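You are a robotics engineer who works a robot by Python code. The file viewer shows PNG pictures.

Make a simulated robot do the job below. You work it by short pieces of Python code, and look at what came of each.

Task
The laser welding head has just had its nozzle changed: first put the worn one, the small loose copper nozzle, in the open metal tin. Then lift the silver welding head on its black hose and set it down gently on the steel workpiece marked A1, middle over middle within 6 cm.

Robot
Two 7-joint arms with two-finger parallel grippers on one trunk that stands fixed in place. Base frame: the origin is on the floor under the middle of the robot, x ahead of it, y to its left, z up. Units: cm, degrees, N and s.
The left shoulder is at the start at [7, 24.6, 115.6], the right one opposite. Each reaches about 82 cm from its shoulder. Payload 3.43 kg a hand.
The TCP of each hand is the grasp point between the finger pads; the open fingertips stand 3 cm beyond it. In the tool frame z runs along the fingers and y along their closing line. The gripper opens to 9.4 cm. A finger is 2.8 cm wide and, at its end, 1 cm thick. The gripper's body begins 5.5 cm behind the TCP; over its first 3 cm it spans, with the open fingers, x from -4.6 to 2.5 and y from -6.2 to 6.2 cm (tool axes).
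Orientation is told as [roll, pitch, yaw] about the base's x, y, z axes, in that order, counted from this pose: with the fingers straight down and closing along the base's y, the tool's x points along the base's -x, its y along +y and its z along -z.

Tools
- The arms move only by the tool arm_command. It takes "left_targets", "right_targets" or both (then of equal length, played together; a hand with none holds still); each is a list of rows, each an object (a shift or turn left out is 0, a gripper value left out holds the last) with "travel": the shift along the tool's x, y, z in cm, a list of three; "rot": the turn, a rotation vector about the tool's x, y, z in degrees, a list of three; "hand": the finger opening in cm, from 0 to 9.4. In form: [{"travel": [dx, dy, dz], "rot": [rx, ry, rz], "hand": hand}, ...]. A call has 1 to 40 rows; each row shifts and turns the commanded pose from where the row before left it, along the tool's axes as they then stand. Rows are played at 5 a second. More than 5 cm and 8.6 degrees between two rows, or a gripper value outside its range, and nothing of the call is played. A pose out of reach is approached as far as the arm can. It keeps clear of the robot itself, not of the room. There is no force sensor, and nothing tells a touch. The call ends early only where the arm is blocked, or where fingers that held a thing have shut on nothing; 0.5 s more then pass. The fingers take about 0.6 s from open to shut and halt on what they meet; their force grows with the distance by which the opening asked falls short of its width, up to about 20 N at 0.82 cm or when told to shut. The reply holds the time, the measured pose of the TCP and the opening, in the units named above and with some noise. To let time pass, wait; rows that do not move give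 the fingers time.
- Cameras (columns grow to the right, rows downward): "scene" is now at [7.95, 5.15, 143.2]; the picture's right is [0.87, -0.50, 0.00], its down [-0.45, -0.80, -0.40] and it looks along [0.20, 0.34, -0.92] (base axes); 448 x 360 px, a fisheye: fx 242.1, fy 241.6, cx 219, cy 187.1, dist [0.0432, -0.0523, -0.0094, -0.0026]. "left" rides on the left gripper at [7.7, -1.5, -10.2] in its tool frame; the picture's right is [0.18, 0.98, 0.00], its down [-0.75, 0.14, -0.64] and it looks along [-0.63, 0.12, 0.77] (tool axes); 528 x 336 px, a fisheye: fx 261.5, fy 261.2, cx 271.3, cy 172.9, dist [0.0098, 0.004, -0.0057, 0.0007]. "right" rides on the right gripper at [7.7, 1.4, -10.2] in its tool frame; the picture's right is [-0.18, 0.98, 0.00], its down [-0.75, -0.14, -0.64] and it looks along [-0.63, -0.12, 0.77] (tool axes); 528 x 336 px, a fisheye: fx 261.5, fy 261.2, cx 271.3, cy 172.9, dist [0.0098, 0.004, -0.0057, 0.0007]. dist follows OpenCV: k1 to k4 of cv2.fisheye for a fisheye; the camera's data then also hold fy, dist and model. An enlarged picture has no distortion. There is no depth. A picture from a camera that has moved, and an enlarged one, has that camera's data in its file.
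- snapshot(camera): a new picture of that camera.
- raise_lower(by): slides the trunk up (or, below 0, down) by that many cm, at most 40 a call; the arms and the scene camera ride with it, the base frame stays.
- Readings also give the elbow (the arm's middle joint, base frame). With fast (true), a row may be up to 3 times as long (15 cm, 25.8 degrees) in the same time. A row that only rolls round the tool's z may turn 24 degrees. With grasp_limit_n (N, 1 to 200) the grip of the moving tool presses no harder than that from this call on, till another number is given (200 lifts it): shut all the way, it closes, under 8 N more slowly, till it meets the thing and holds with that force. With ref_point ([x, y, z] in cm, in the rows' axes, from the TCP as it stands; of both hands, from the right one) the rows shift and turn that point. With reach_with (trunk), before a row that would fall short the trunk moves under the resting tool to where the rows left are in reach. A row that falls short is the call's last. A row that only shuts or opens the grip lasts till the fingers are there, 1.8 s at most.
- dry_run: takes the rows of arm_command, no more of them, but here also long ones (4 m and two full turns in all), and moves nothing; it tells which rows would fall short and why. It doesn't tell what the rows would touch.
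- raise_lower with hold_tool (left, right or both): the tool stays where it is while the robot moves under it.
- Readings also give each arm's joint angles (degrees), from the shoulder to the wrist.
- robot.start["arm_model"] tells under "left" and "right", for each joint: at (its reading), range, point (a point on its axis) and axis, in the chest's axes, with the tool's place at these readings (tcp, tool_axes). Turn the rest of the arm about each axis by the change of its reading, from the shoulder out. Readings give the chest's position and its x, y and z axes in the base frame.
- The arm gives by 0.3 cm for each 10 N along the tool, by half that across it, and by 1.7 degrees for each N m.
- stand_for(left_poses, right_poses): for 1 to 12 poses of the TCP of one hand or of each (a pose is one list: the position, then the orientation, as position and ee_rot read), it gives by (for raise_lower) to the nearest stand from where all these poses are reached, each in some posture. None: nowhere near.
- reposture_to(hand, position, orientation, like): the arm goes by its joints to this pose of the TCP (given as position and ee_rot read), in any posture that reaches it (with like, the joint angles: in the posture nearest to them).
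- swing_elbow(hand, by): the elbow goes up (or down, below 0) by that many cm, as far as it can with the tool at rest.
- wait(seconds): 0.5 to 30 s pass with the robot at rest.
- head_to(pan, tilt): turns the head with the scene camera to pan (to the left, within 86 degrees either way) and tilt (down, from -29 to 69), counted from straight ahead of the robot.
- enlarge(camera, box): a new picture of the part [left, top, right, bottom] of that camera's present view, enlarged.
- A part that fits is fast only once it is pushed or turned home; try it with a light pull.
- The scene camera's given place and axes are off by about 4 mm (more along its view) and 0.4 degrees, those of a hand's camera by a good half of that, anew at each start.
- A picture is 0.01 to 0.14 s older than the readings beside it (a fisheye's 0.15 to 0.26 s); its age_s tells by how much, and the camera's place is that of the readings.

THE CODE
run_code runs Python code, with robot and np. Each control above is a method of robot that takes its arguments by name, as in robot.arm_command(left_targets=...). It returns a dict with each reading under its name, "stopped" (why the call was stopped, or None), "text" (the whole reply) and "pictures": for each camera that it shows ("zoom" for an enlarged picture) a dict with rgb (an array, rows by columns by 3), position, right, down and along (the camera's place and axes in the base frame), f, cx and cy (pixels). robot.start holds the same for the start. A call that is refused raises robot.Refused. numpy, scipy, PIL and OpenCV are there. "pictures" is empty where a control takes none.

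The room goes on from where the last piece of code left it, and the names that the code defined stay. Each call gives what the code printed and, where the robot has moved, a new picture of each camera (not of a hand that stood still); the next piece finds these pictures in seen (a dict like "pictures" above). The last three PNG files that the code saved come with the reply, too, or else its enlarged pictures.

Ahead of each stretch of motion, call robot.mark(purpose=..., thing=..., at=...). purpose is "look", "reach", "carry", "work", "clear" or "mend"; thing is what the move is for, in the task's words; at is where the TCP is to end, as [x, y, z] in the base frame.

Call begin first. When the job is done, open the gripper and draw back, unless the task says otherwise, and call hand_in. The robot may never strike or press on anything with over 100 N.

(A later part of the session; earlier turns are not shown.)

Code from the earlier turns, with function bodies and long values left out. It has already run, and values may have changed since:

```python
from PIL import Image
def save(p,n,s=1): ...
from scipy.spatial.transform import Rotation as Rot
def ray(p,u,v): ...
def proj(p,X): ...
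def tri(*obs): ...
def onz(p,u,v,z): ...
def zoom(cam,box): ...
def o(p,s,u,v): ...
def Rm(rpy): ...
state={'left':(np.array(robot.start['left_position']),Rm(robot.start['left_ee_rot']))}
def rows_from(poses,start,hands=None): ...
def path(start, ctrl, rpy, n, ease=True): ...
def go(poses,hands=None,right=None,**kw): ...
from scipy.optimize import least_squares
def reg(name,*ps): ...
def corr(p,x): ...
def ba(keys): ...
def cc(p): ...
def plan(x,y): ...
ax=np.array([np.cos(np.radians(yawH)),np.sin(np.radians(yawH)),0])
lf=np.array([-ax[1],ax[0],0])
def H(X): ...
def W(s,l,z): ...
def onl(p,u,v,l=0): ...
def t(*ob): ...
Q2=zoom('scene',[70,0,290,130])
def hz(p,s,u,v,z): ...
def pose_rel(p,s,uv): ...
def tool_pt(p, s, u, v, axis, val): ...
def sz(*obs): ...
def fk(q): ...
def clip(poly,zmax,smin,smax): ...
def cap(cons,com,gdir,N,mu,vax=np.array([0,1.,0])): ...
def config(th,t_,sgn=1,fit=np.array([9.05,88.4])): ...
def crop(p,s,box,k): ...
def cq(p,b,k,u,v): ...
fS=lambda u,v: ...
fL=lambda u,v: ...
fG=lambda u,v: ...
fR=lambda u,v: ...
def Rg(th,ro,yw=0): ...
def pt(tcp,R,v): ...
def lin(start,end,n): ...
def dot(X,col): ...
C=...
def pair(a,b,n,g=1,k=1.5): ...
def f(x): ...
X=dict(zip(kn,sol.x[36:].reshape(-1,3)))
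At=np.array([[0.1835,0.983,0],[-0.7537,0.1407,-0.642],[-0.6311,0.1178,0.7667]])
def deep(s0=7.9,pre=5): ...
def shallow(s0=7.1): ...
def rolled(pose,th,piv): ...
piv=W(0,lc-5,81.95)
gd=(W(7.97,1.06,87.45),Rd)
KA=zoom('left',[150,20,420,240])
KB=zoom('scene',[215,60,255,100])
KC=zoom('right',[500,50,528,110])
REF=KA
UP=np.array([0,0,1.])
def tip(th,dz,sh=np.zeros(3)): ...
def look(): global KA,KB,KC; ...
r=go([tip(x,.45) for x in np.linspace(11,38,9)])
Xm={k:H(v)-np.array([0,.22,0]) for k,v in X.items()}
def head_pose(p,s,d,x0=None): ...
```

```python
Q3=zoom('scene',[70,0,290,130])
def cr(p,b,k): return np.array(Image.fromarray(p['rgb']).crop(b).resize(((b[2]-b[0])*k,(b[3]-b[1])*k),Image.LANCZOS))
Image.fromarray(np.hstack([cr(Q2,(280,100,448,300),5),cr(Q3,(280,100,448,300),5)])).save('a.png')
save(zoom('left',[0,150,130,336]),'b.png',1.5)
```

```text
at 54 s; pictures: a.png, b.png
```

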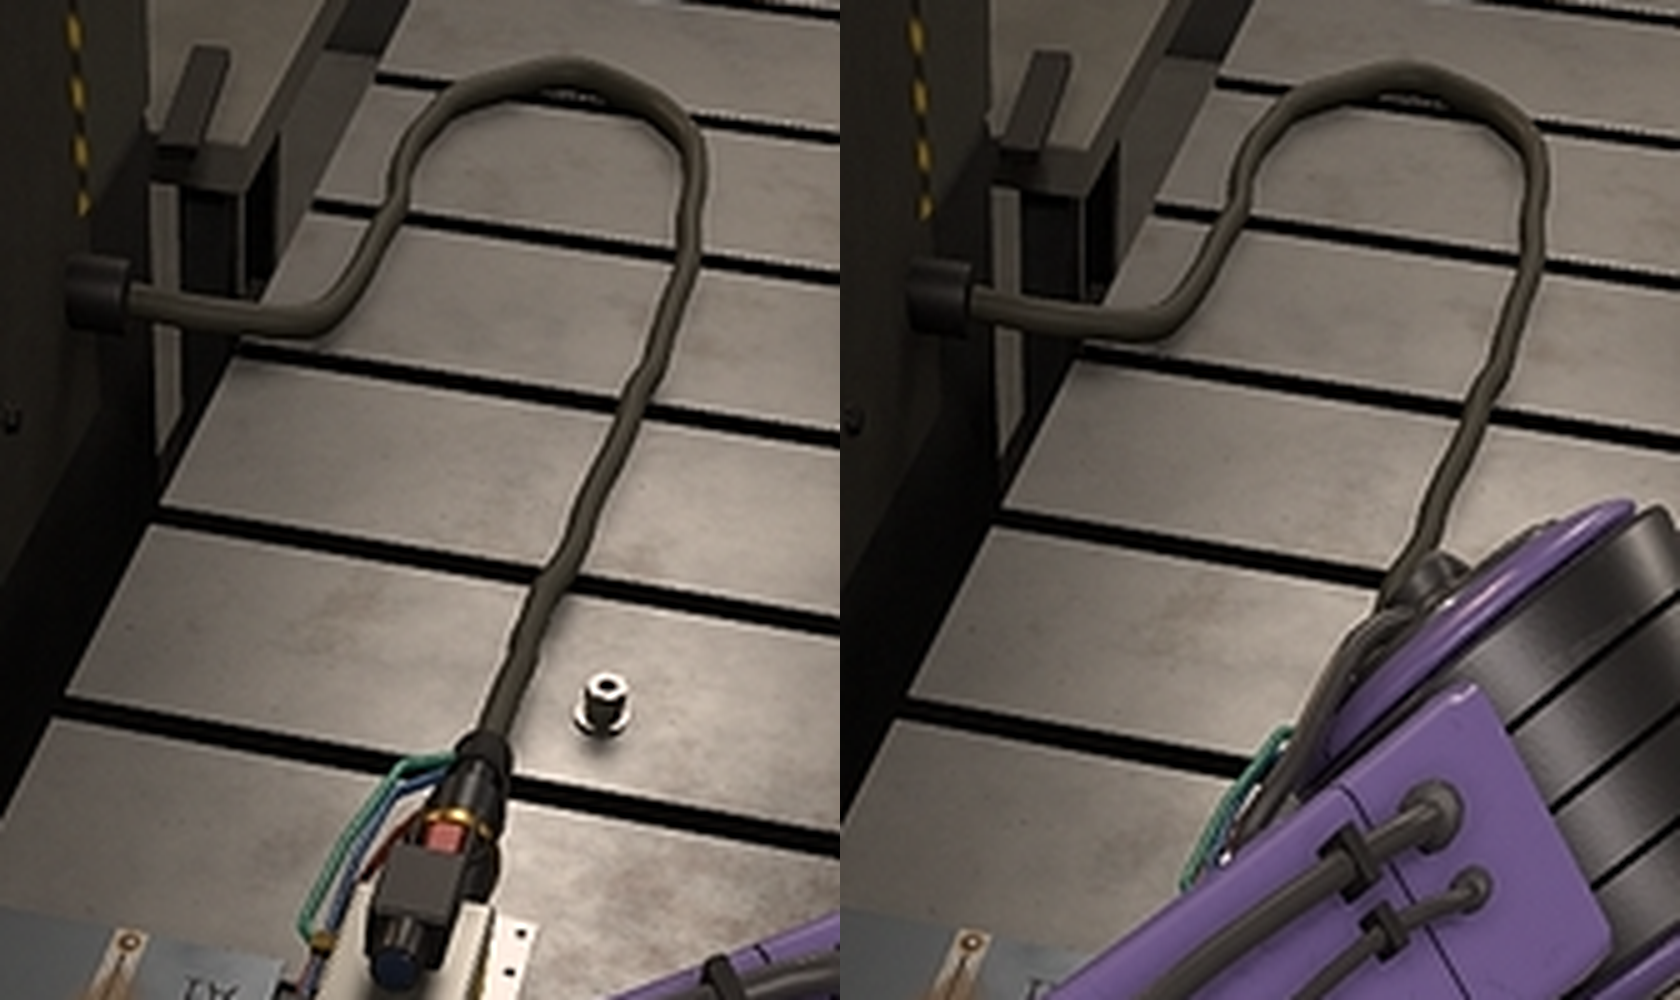

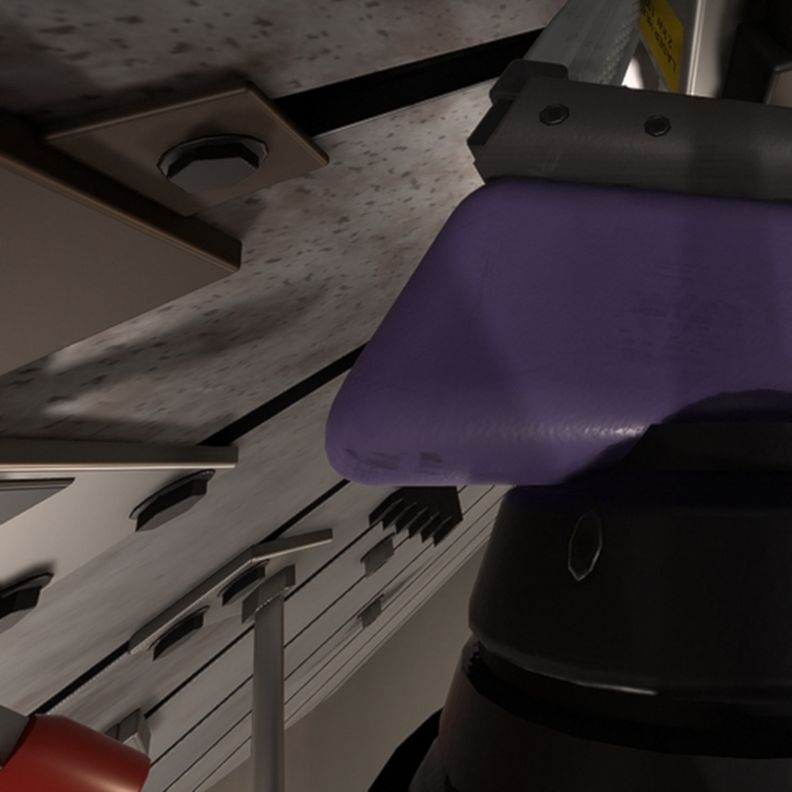

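```python
cur=state['left'];pv=W(0,-4.7,81.95)
seq=[rolled(cur,-x,pv) for x in (2.5,5,7.5,9.5,11,12.3,13.5)]
e=seq[-1];e=(e[0]+.38*UP+.12*lf,Rot.from_rotvec(-ax*np.radians(1.2)).as_matrix()@e[1])
robot.mark(purpose='mend',thing='silver welding head (lay it flat after it rolled in the grip)',at=e[0].round(1).tolist())
r=go(seq+lin(seq[-1],e,2));print(H(r['left_position']),H(state['left'][0]));look()
```

```text
time: 56.0
left_position: [49.84, 59.22, 90.3]
left_ee_rot: [26.9, -0.2, 45.3]
left_finger_gap: 8.16
left_joint angles: [109.3, 13.4, -36.3, 58.6, 25.0, -73.0, 35.4]
left_elbow: [33.86, 33.08, 122.39]
right_position: [38.81, -6.24, 117.98]
right_ee_rot: [0.2, -0.1, 0.0]
right_finger_gap: 9.4
right_joint angles: [140.1, 29.5, 72.3, 105.4, 99.1, 107.9, -146.0]
right_elbow: [24.54, -36.39, 135.29]
left joints allow a turn about the tool's z of: [240.0, -150.0]
trunk travel left (down, up): [-73.6, 10.4]
chest position: [-0.1, -0.02, 115.62]
chest axes: [[1.0, -0.0002, 0.0015], [0.0002, 1.0, 0.0005], [-0.0015, -0.0005, 1.0]]
head pan, tilt: [60.3, 66.6]
aim [49.92794423 59.23653854 90.06376574] stopped None
[ 7.9  -1.45 90.3 ] [ 7.97 -1.51 90.06]
at 56 s; pictures: scene, left, a.png, b.png, c.png
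```

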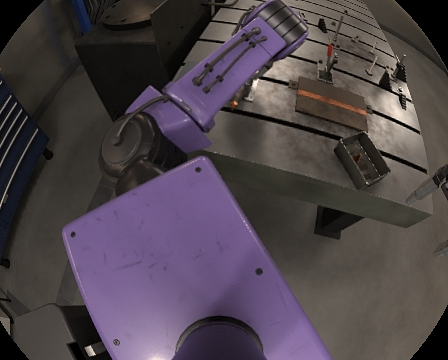

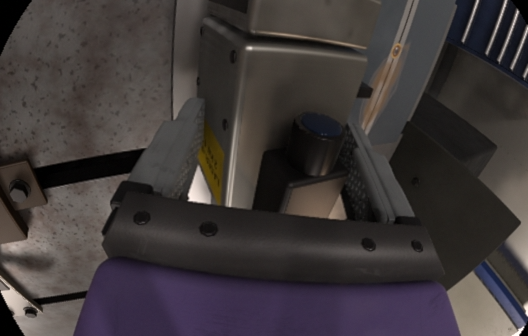

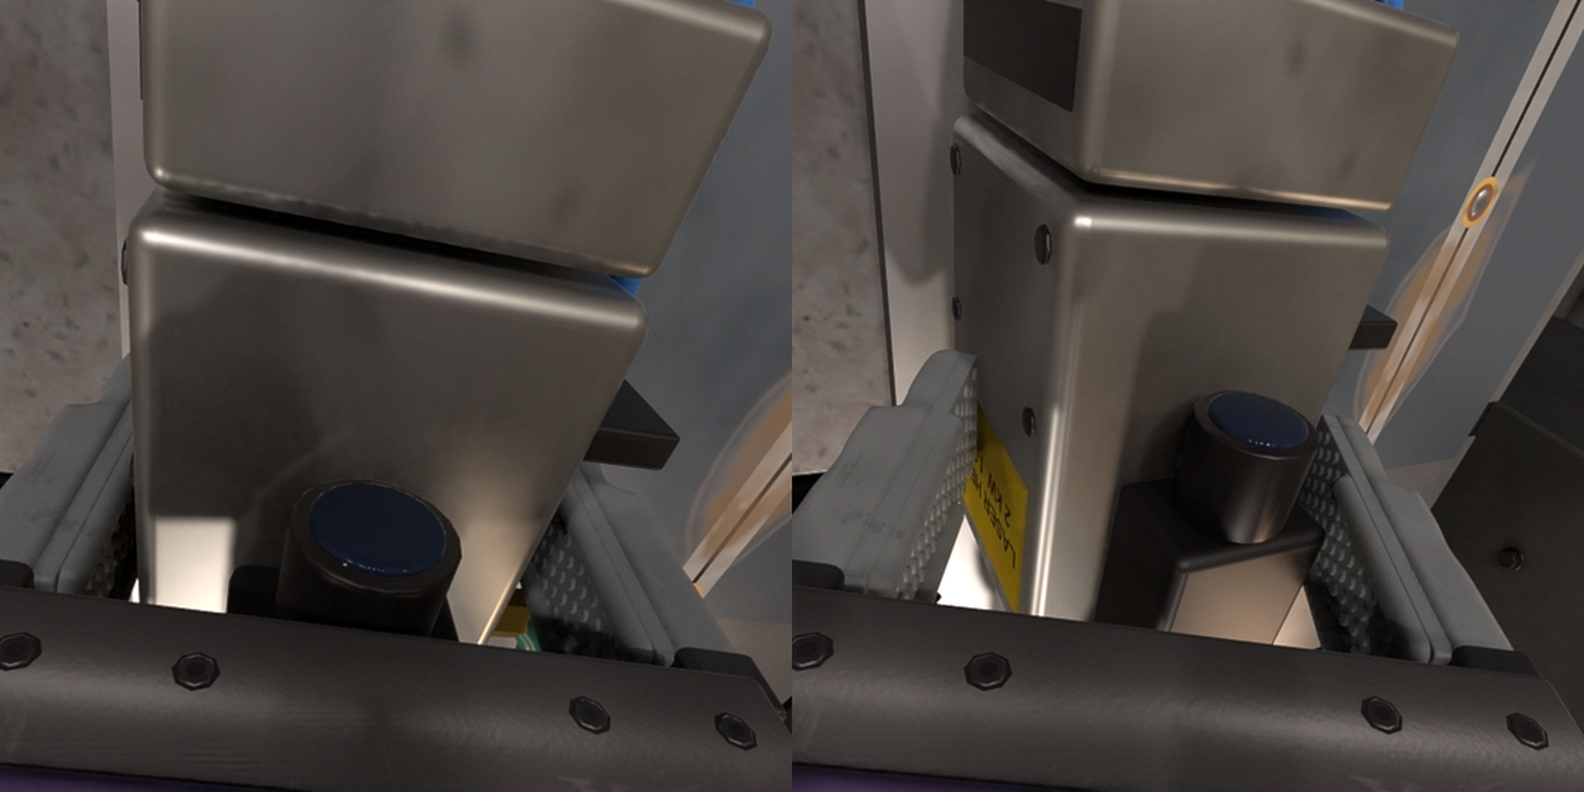

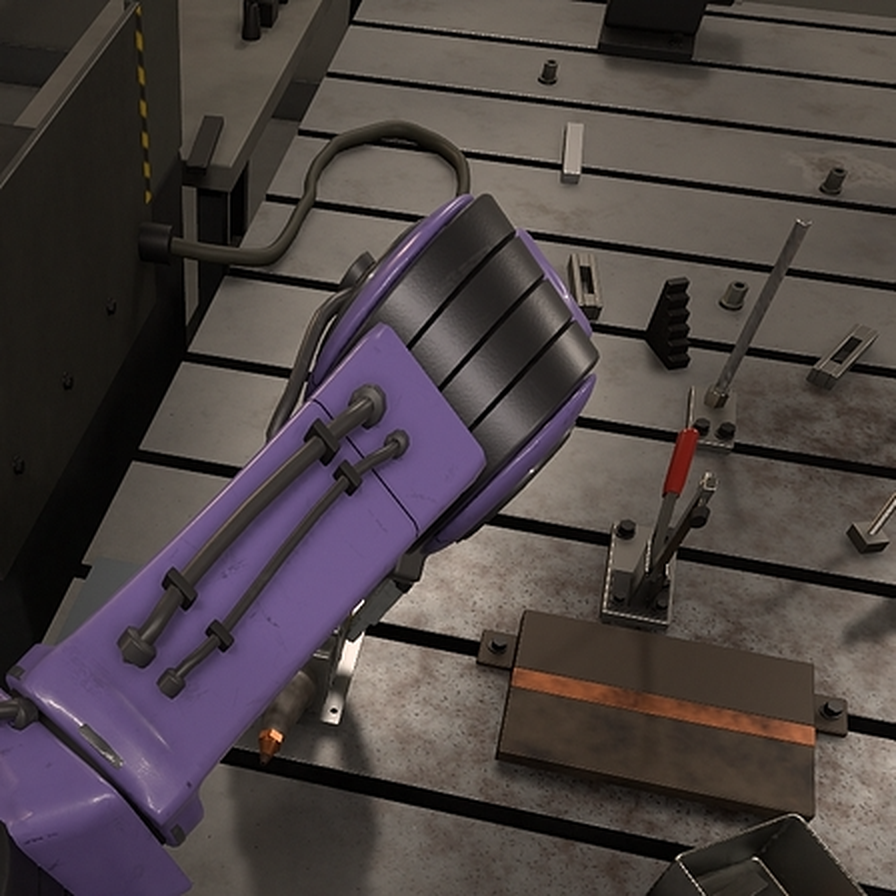

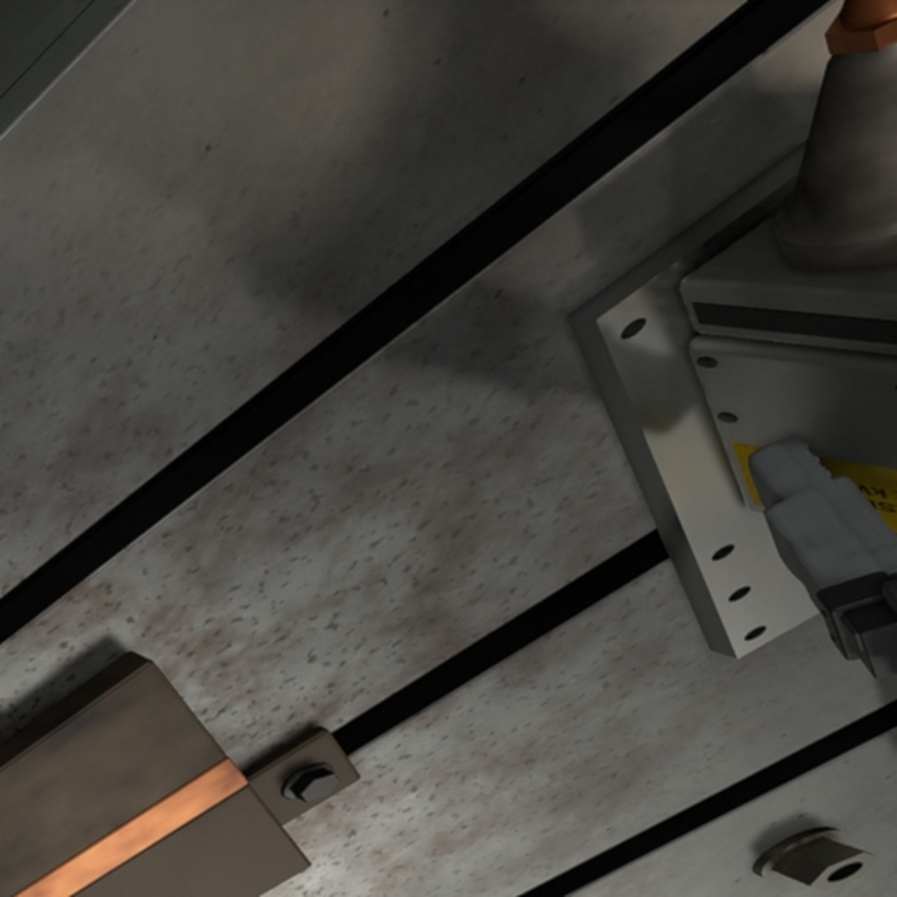

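```python
hp=head_pose(KA,1.5,dict(fbRr=(1095-792,173),fbLr=(1383-792,205),fbLf=(1454-792,42),bR=(1083-792,221),bL=(1381-792,238),lens=(1259-792,421),bro=(1396-792,322),brr=(1387-792,346),cfR=(1183-792,565)));print(hp)
ds,dl=hp[0][:2]
def pose_by(R,v,slz): return (W(*slz)-R@np.array(v,float),R)
pm=np.array(r['left_position']);Rmm=Rm(r['left_ee_rot']);rt=pt(pm,Rmm,[0,-4.08,3]);print('right tip',rt,'-> centre',rt[1]+3.5)
fr=rt[1]
seq=[(state['left'][0]+.2*UP,state['left'][1])]*2
for ro,z_,off in [(27,rt[2]+.1,.2),(22,85.8,.2),(16,85.6,.2),(10,85.3,.2),(5,85.0,.25),(2,84.9,.3),(0,84.9,.33)]:
    seq.append(pose_by(Rg(0,-ro),[0,-4.7,3],(7.85,fr-off,z_)))
for q in seq: print(H(q[0]),pt(*q,[0,4.7,3]))
robot.mark(purpose='mend',thing='silver welding head (re-seat the grip over its bracket)',at=W(6.5,fr+4.4,87.1).round(1).tolist())
r=go(seq,hands=[None,9.4]+[None]*7);print(H(r['left_position']),H(state['left'][0]))
V1=zoom('left',[150,20,420,240]);V2=zoom('scene',[215,60,255,100]);save(V1,'a.png',1.5);save(V2,'b.png',1.8)
```

```text
(array([ 0.24,  0.1 , -0.37,  0.61,  1.28,  0.27]), np.float64(3.4))
right tip [ 7.92 -3.74 85.78] -> centre -0.2400000000000002
[ 7.97 -1.51 90.26] [ 7.97  4.06 89.85]
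[ 7.97 -1.51 90.26] [ 7.97  4.06 89.85]
[ 7.85 -1.11 90.69] [ 7.85  4.44 90.15]
[ 7.85 -0.71 90.34] [ 7.85  4.78 89.32]
[ 7.85 -0.25 89.78] [ 7.85  5.1  88.19]
[ 7.85  0.17 89.07] [ 7.85  5.32 86.93]
[ 7.85  0.43 88.4 ] [ 7.85  5.37 85.82]
[ 7.85  0.55 88.06] [ 7.85  5.35 85.23]
[ 7.85  0.63 87.9 ] [ 7.85  5.33 84.9 ]
time: 58.4
left_position: [48.27, 60.69, 87.86]
left_ee_rot: [0.1, 0.1, 45.2]
left_finger_gap: 9.39
left_joint angles: [120.6, 30.4, -28.2, 66.4, 29.3, -59.7, 13.3]
left_elbow: [29.19, 40.56, 126.0]
right_position: [39.06, -5.99, 118.05]
right_ee_rot: [0.1, 0.0, 0.0]
right_finger_gap: 9.4
right_joint angles: [140.1, 29.5, 72.3, 105.4, 99.1, 107.9, -146.0]
right_elbow: [24.54, -36.39, 135.29]
left joints allow a turn about the tool's z of: [220.0, -170.0]
trunk travel left (down, up): [-73.6, 10.4]
chest position: [-0.07, 0.01, 115.64]
chest axes: [[1.0, 0.0, 0.0001], [0.0, 1.0, -0.0004], [-0.0001, 0.0004, 1.0]]
head pan, tilt: [60.3, 66.6]
aim [48.33125191 60.65896673 87.9       ] stopped None
[ 7.83  0.7  87.86] [ 7.85  0.63 87.9 ]
at 58 s; pictures: scene, left, a.png, b.png
```

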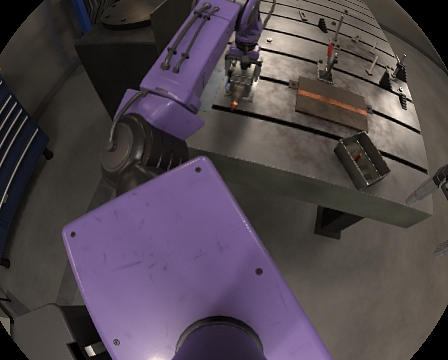

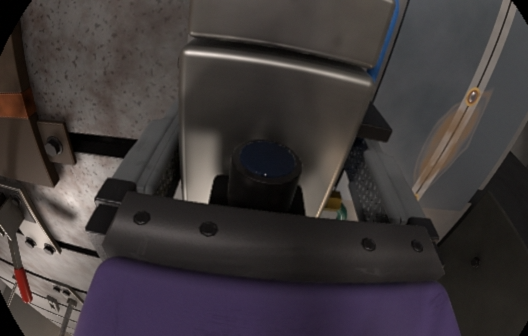

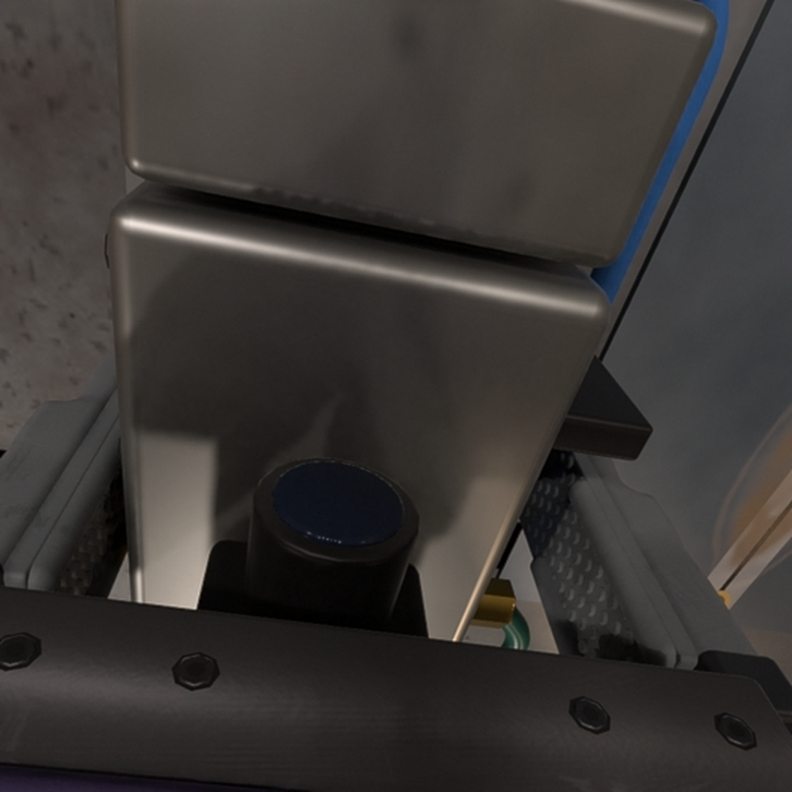

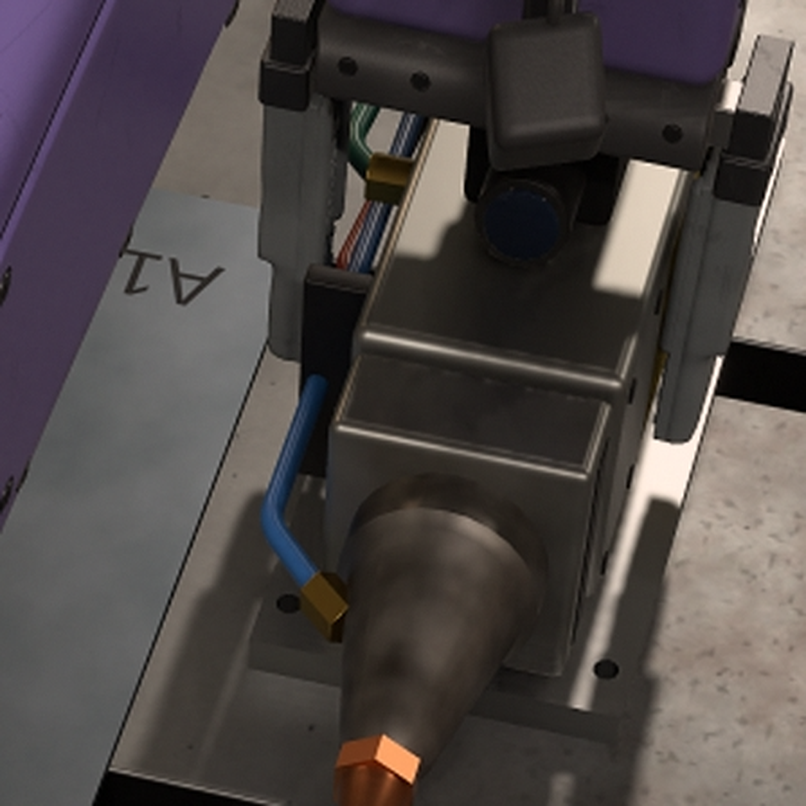

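```python
hp=head_pose(V1,1.5,dict(fbRr=(137,162),fbLr=(610,258),fbLf=(706,25),bR=(125,223),bL=(597,311),lens=(338,504),bro=(651,429),brr=(637,459)));print(hp)
def head_pt(hp,Y):
    c0=np.array([8,-5,81.95]);x=hp[0];return W(*(Rot.from_rotvec(np.radians(x[3:])).as_matrix()@(np.array(Y)-c0)+c0+x[:3]))
pm=np.array(r['left_position']);Rmm=Rm(r['left_ee_rot'])
def intool(p,Y):
    q=cc(p);Aq=np.array([q['right'],q['down'],q['along']]);return (At.T@(Aq@(Y-q['position']))+[7.7,-1.45-.14,-10.2]).round(2)
for k in ['brr','bro','bR','bL','brR','lens']: print(k,H(head_pt(hp,Xm[k])),intool(V1,head_pt(hp,Xm[k])))
reg('scene',V2);print([hz(V2,1.8,*q,82.72) for q in [(606,669),(288,603)]])
```

```text
(array([ 0.31, -0.1 ,  0.01, -0.68,  0.38, -0.14]), np.float64(2.2))
brr [ 4.91  5.17 89.17] [ 2.95  4.41 -1.26]
bro [ 4.36  5.2  89.12] [ 3.5   4.43 -1.21]
bR [ 2.53 -3.23 89.65] [ 5.33 -4.01 -1.73]
bL [ 2.49  3.21 89.53] [ 5.37  2.44 -1.61]
brR [12.48 -3.27 89.72] [-4.63 -4.02 -1.83]
lens [5.270e+00 4.000e-02 9.118e+01] [ 2.59 -0.73 -3.27]
[array([ 0.11, -4.54, 82.72]), array([ 0.1 ,  4.09, 82.72])]
at 58 s; pictures: none, as the robot has not moved
```

```python
seq=[pose_by(Rg(0,0),[0,0,3],(7.9,0.9,84.85))]
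for th in (5,10,15,20,24,28): seq.append(pose_by(Rg(th,0),[0,0,3],(7.93,0.9,84.78)))
e=seq[-1];print('crest',[pt(*e,[1.1,4.46,z]) for z in (0,-1,-1.5,-2)],'lens along',((W(5.27,0,92.4)-e[0])@e[1][:,2]))
r=go(seq);print(H(r['left_position']),H(state['left'][0]))
V3=zoom('left',[150,20,440,260]);V4=zoom('scene',[205,50,265,110]);save(V3,'a.png',1.8);save(V4,'b.png',1.8);save(zoom('right',[470,30,528,150]),'c.png',1.7)
```

```text
crest [array([ 5.55,  5.36, 86.91]), array([ 5.08,  5.36, 87.8 ]), array([ 4.85,  5.36, 88.24]), array([ 4.61,  5.36, 88.68])] lens along -4.976855014595496
time: 60.3
left_position: [47.33, 59.93, 87.43]
left_ee_rot: [0.3, -27.8, 45.1]
left_finger_gap: 9.39
left_joint angles: [133.8, 27.1, -29.8, 96.7, 20.0, -4.6, -10.1]
left_elbow: [26.75, 38.88, 130.58]
right_position: [39.07, -5.96, 117.92]
right_ee_rot: [0.1, 0.1, 0.0]
right_finger_gap: 9.4
right_joint angles: [140.1, 29.5, 72.3, 105.4, 99.1, 107.9, -146.0]
right_elbow: [24.54, -36.39, 135.29]
left joints allow a turn about the tool's z of: [250.0, -230.0]
trunk travel left (down, up): [-73.6, 10.4]
chest position: [0.08, 0.14, 115.64]
chest axes: [[1.0, 0.0, -0.0007], [0.0, 1.0, 0.0], [0.0007, 0.0, 1.0]]
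head pan, tilt: [60.3, 66.6]
aim [47.20213329 59.90884891 87.42884278] stopped None
[ 6.63  0.82 87.43] [ 6.52  0.9  87.43]
at 60 s; pictures: scene, left, a.png, b.png, c.png
```

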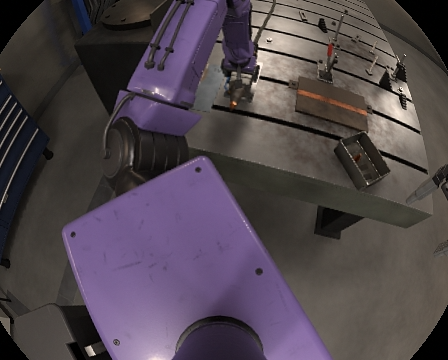

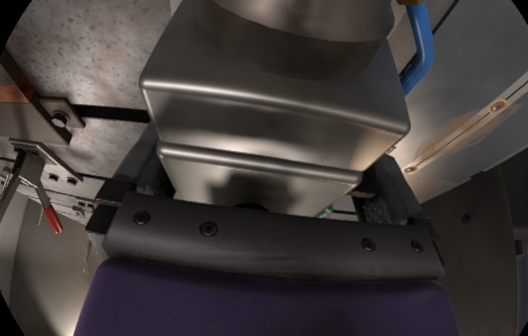

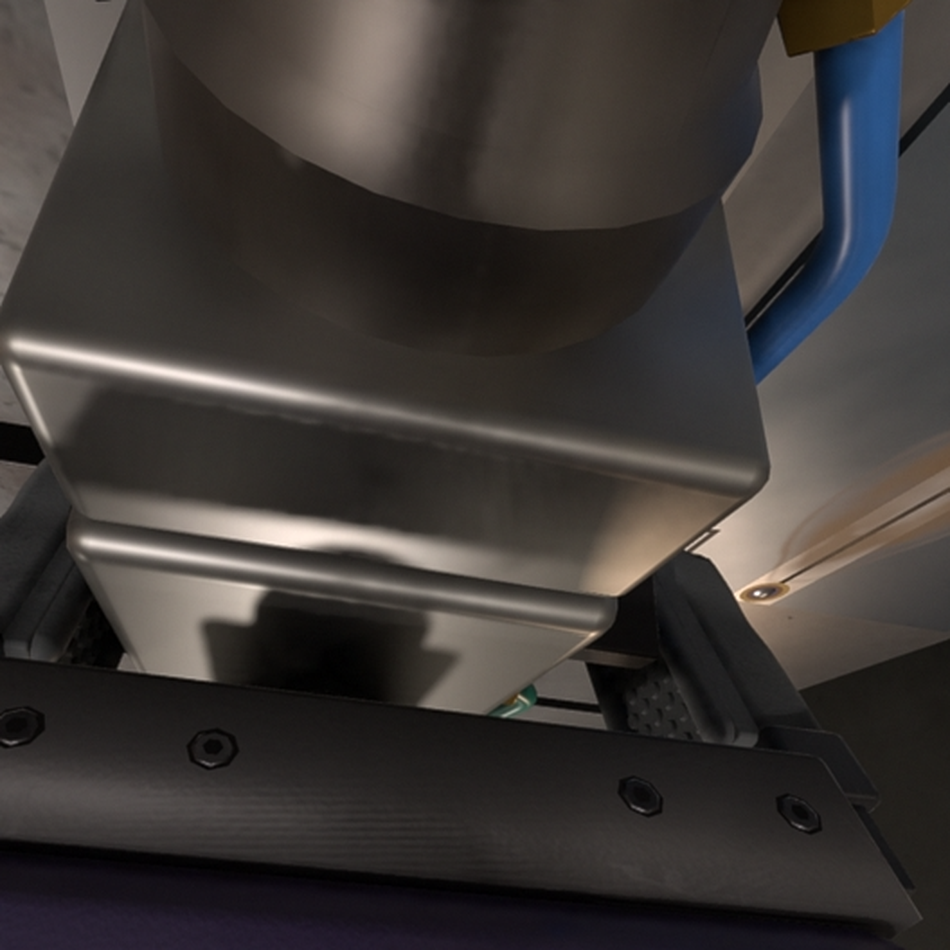

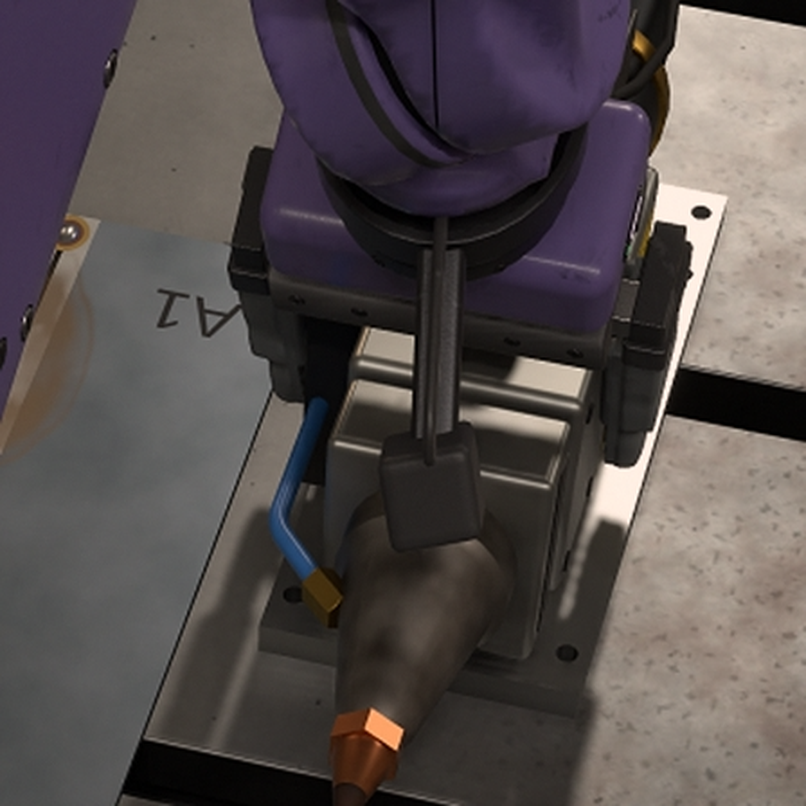

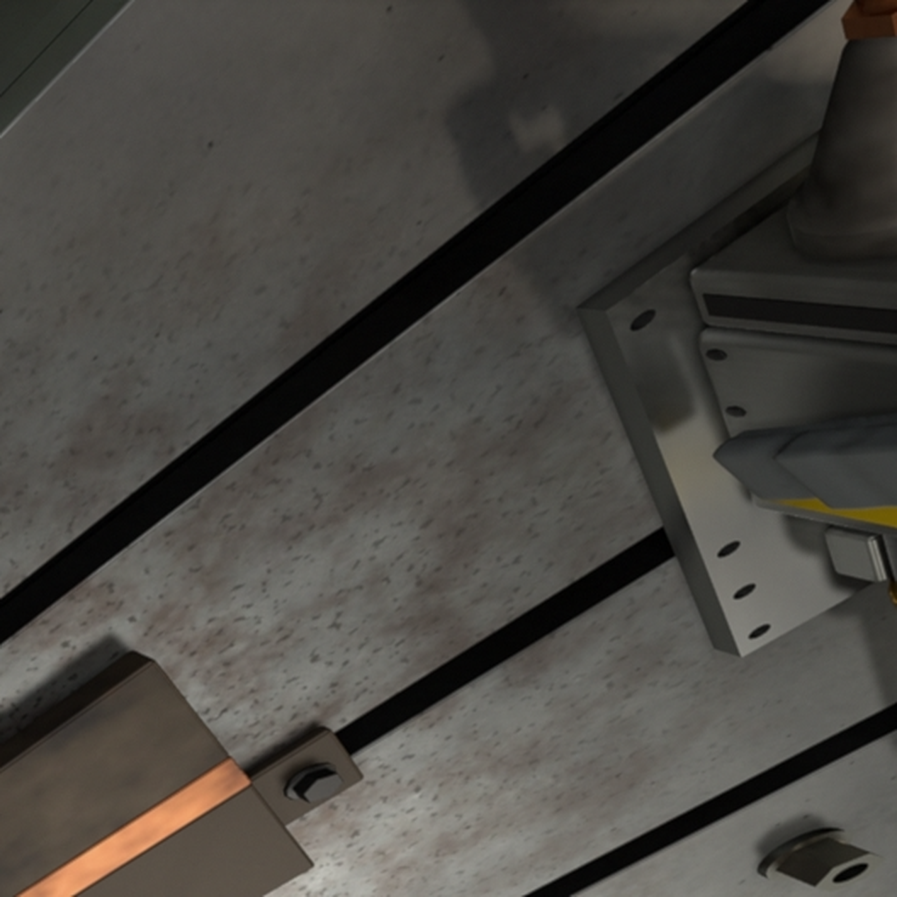

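```python
gd=rolled(state['left'],4,W(0,5.3,88.3))
piv=W(0,-5.0,81.95)
def tip(th,dz,sh=np.zeros(3)):
    p,R=rolled(gd,th,piv)
    axl=lambda x:-5+5*np.cos(np.radians(x))-4.35*np.sin(np.radians(x))
    slide=max(0,axl(25)-axl(th))
    return (p+dz*UP+sh+slide*lf,R)
test=[gd]+[tip(x,.4) for x in np.linspace(5,70,14)]+[tip(70,6),tip(70,6,8*lf-5*ax),tip(70,1,8*lf-5*ax)]
print(robot.dry_run(left_targets=rows_from(test,state['left']))['text']);e=tip(70,.4);print(H(e[0]),H(e[0]-19*e[1][:,2]),[pt(*e,v) for v in ([2.5,-6.2,-5.5],[-4.6,-6.2,-5.5])])
r=go(lin(state['left'],gd,2)+[gd],hands=[None,None,0]);print(H(r['left_position']),H(state['left'][0]))
REF=zoom('left',[150,20,440,260])
def look():
    global KA,KB,KC
    A_=zoom('left',[150,20,440,260]);B_=zoom('scene',[170,0,350,130]);C_=zoom('right',[440,20,528,200])
    pair(REF,A_,'a.png',1.6,1.5);save(B_,'b.png',2);save(C_,'c.png',1.7);KA,KB,KC=A_,B_,C_
robot.mark(purpose='carry',thing='silver welding head to workpiece A1 (tipped so that the lower finger bears it)',at=W(1.0,16.8,87.4).round(1).tolist())
r=go([tip(x,min(.4,x*.2),-.08*lf) for x in np.linspace(1,8,6)]);print(H(r['left_position']),H(state['left'][0]));look()
```

```text
every row is in reach
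[ 6.52 -2.75 89.73] [ -2.4  -18.88  94.36] [array([ 1.73, -8.  , 84.79]), array([  8. , -11.2,  85.7])]
time: 61.8
left_position: [47.27, 59.71, 87.25]
left_ee_rot: [3.8, -27.9, 43.3]
left_finger_gap: 9.32
left_joint angles: [131.1, 23.5, -30.6, 96.6, 20.8, -4.7, -8.6]
left_elbow: [28.07, 37.18, 130.49]
right_position: [38.98, -5.97, 117.84]
right_ee_rot: [0.2, 0.1, 0.0]
right_finger_gap: 9.4
right_joint angles: [140.1, 29.5, 72.3, 105.4, 99.0, 107.9, -146.0]
right_elbow: [24.54, -36.39, 135.29]
left joints allow a turn about the tool's z of: [250.0, -220.0]
trunk travel left (down, up): [-73.6, 10.4]
chest position: [0.19, -0.08, 115.73]
chest axes: [[1.0, -0.0002, -0.0006], [0.0002, 1.0, 0.0006], [0.0006, -0.0006, 1.0]]
head pan, tilt: [60.3, 66.6]
aim [47.15150806 59.9593215  87.12403639] stopped None
[ 6.43  0.71 87.25] [ 6.52  0.97 87.12]
time: 63.4
left_position: [47.62, 59.4, 88.02]
left_ee_rot: [12.3, -27.4, 39.4]
left_finger_gap: 9.4
left_joint angles: [125.2, 12.0, -34.4, 96.0, 24.5, -8.6, -2.3]
left_elbow: [31.09, 32.32, 129.62]
right_position: [39.08, -5.94, 117.95]
right_ee_rot: [0.1, 0.0, -0.1]
right_finger_gap: 9.4
right_joint angles: [140.2, 29.5, 72.3, 105.4, 99.0, 107.9, -146.0]
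right_elbow: [24.54, -36.39, 135.29]
left joints allow a turn about the tool's z of: [260.0, -210.0]
trunk travel left (down, up): [-73.6, 10.4]
chest position: [0.04, 0.14, 115.58]
chest axes: [[1.0, 0.0002, -0.0004], [-0.0002, 1.0, -0.0011], [0.0004, 0.0011, 1.0]]
head pan, tilt: [60.3, 66.6]
aim [47.75926318 59.35339881 88.30475339] stopped None
[ 6.46  0.24 88.02] [ 6.52  0.11 88.3 ]
at 63 s; pictures: scene, left, a.png, b.png, c.png
```

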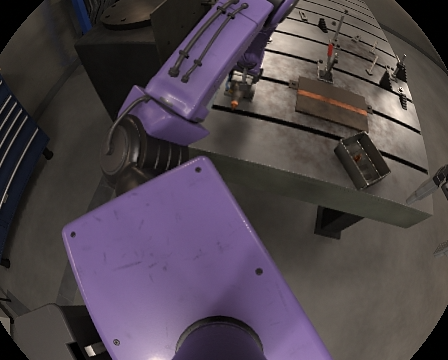

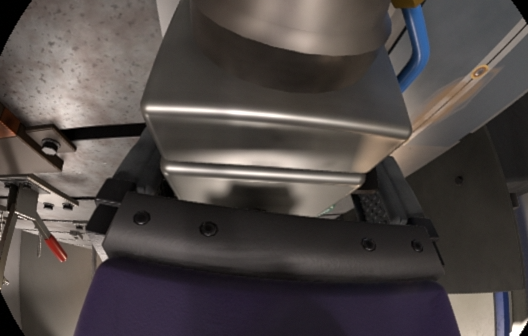

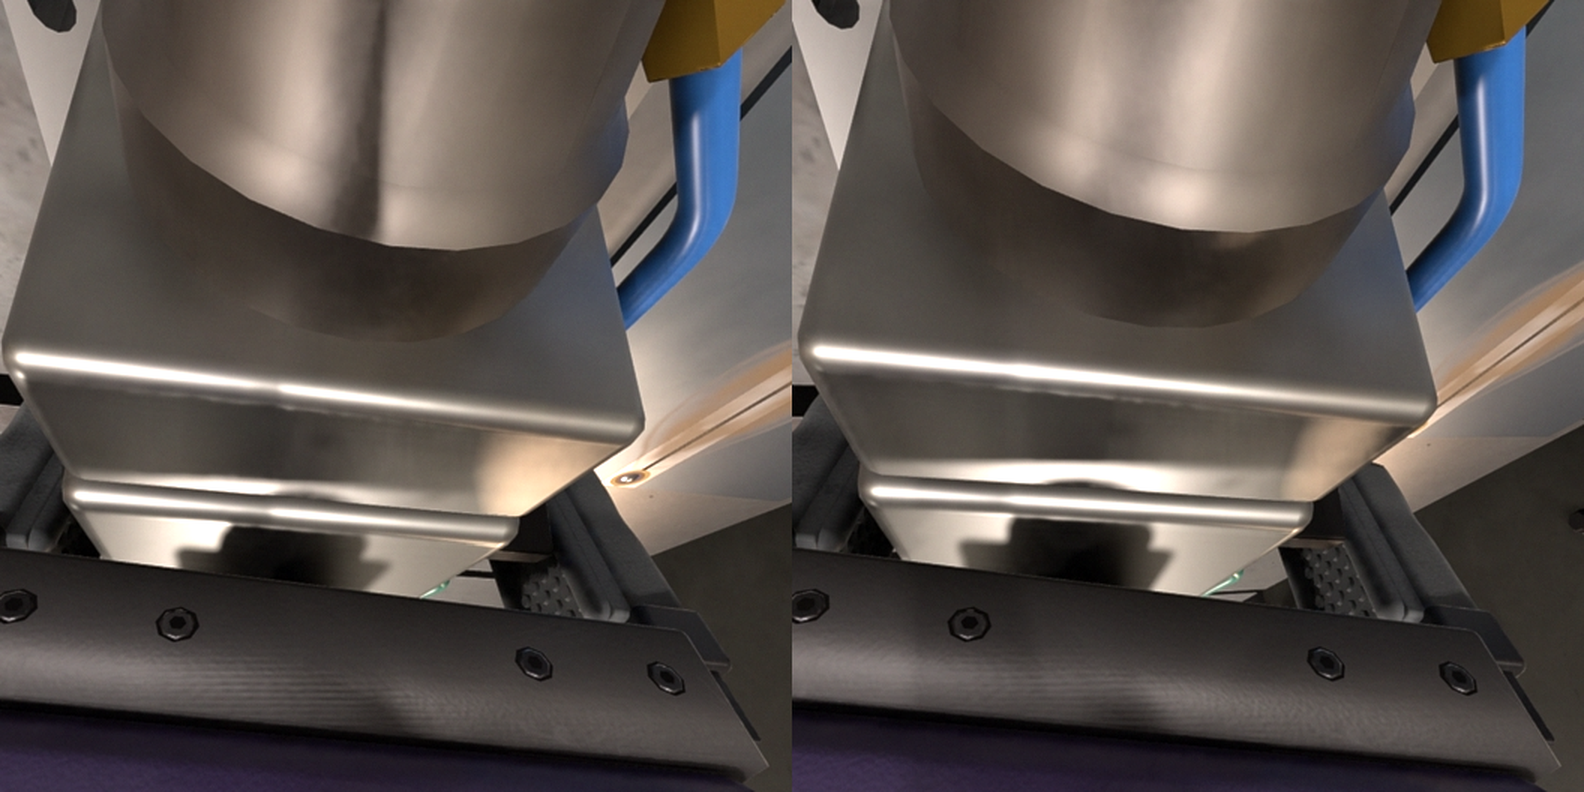

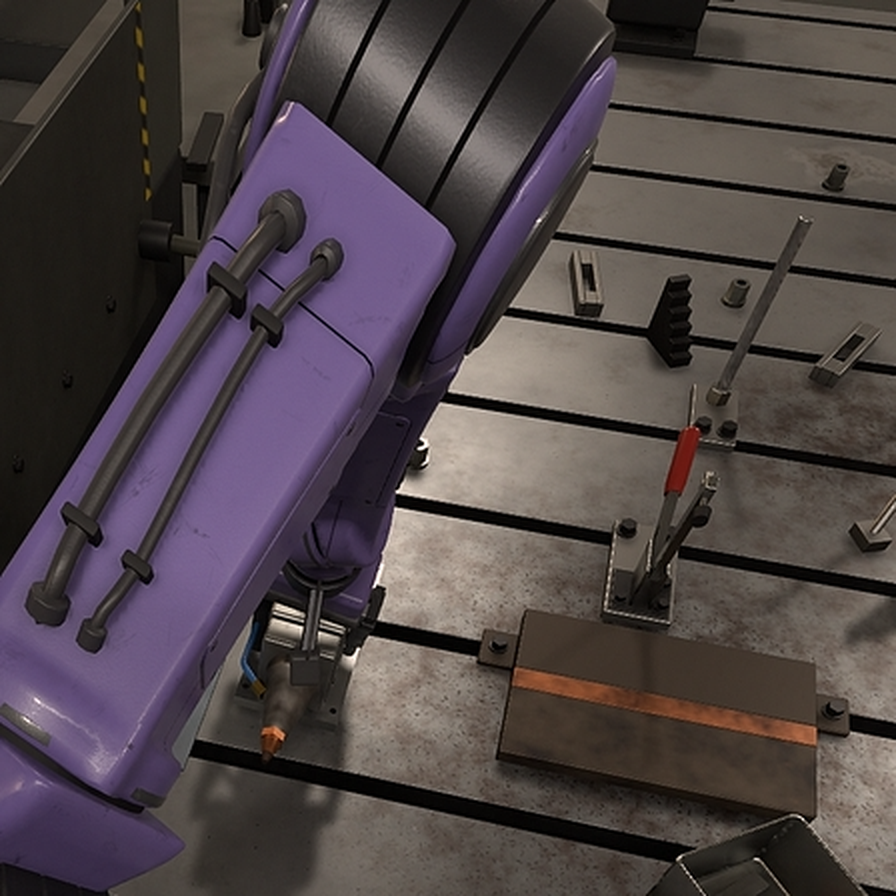

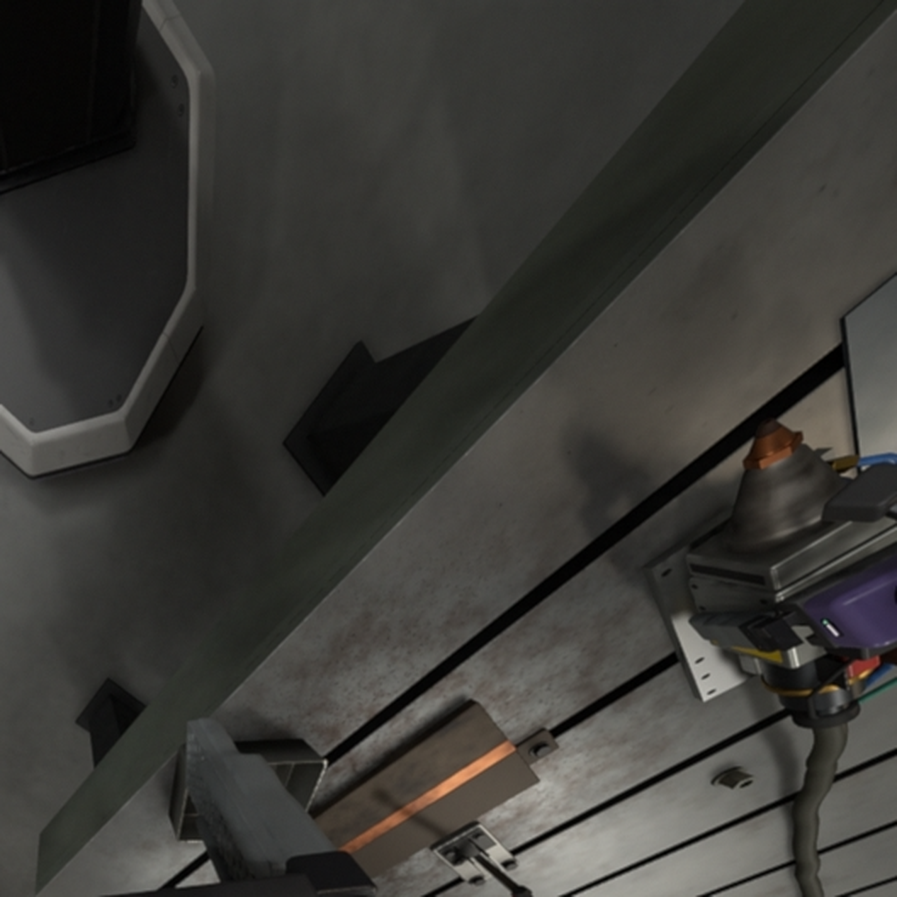

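```python
def wrench(r):
    A=np.array(r['chest axes']);tx,ty=A[0,2]+.0003,A[1,2]+.0002
    e=Rot.from_matrix(Rm(r['left_ee_rot'])@state['left'][1].T).as_rotvec(degrees=True);d=np.array(r['left_position'])-state['left'][0]
    M=-np.array([tx,ty,0])/2.06e-6
    print('gap',r['left_finger_gap'],'dpos',np.array([d@ax,d@lf,d[2]]).round(2),'drot',np.array([e@ax,e@lf,e[2]]).round(2),'trunk moment s,l',round(M@ax),round(M@lf),'F~',round(M@ax/(np.array(r['left_position'])@ax),1))
wrench(r);REF=KA
r=go([tip(x,.4,-.08*lf) for x in np.linspace(10,16,4)]);wrench(r);look()
```

```text
gap 9.4 dpos [-0.07  0.13 -0.28] drot [-1.1   0.05  0.05] trunk moment s,l 344 274 F~ 4.5
time: 64.5
left_position: [48.34, 58.86, 88.73]
left_ee_rot: [21.1, -26.3, 35.3]
left_finger_gap: 9.4
left_joint angles: [118.7, 1.5, -39.4, 94.4, 27.0, -14.4, 5.0]
left_elbow: [33.51, 27.08, 127.28]
right_position: [39.09, -5.97, 117.92]
right_ee_rot: [0.1, 0.0, 0.0]
right_finger_gap: 9.4
right_joint angles: [140.1, 29.5, 72.3, 105.4, 99.0, 107.9, -146.0]
right_elbow: [24.54, -36.39, 135.29]
left joints allow a turn about the tool's z of: [260.0, -190.0]
trunk travel left (down, up): [-73.6, 10.4]
chest position: [0.07, 0.1, 115.58]
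chest axes: [[1.0, 0.0, -0.0006], [0.0, 1.0, -0.0007], [0.0006, 0.0007, 1.0]]
head pan, tilt: [60.3, 66.6]
aim [48.3819476  58.73259183 88.96956789] stopped None
gap 9.4 dpos [ 0.06  0.12 -0.24] drot [-1.17  0.08 -0.06] trunk moment s,l 275 68 F~ 3.6
at 64 s; pictures: scene, left, a.png, b.png, c.png
```

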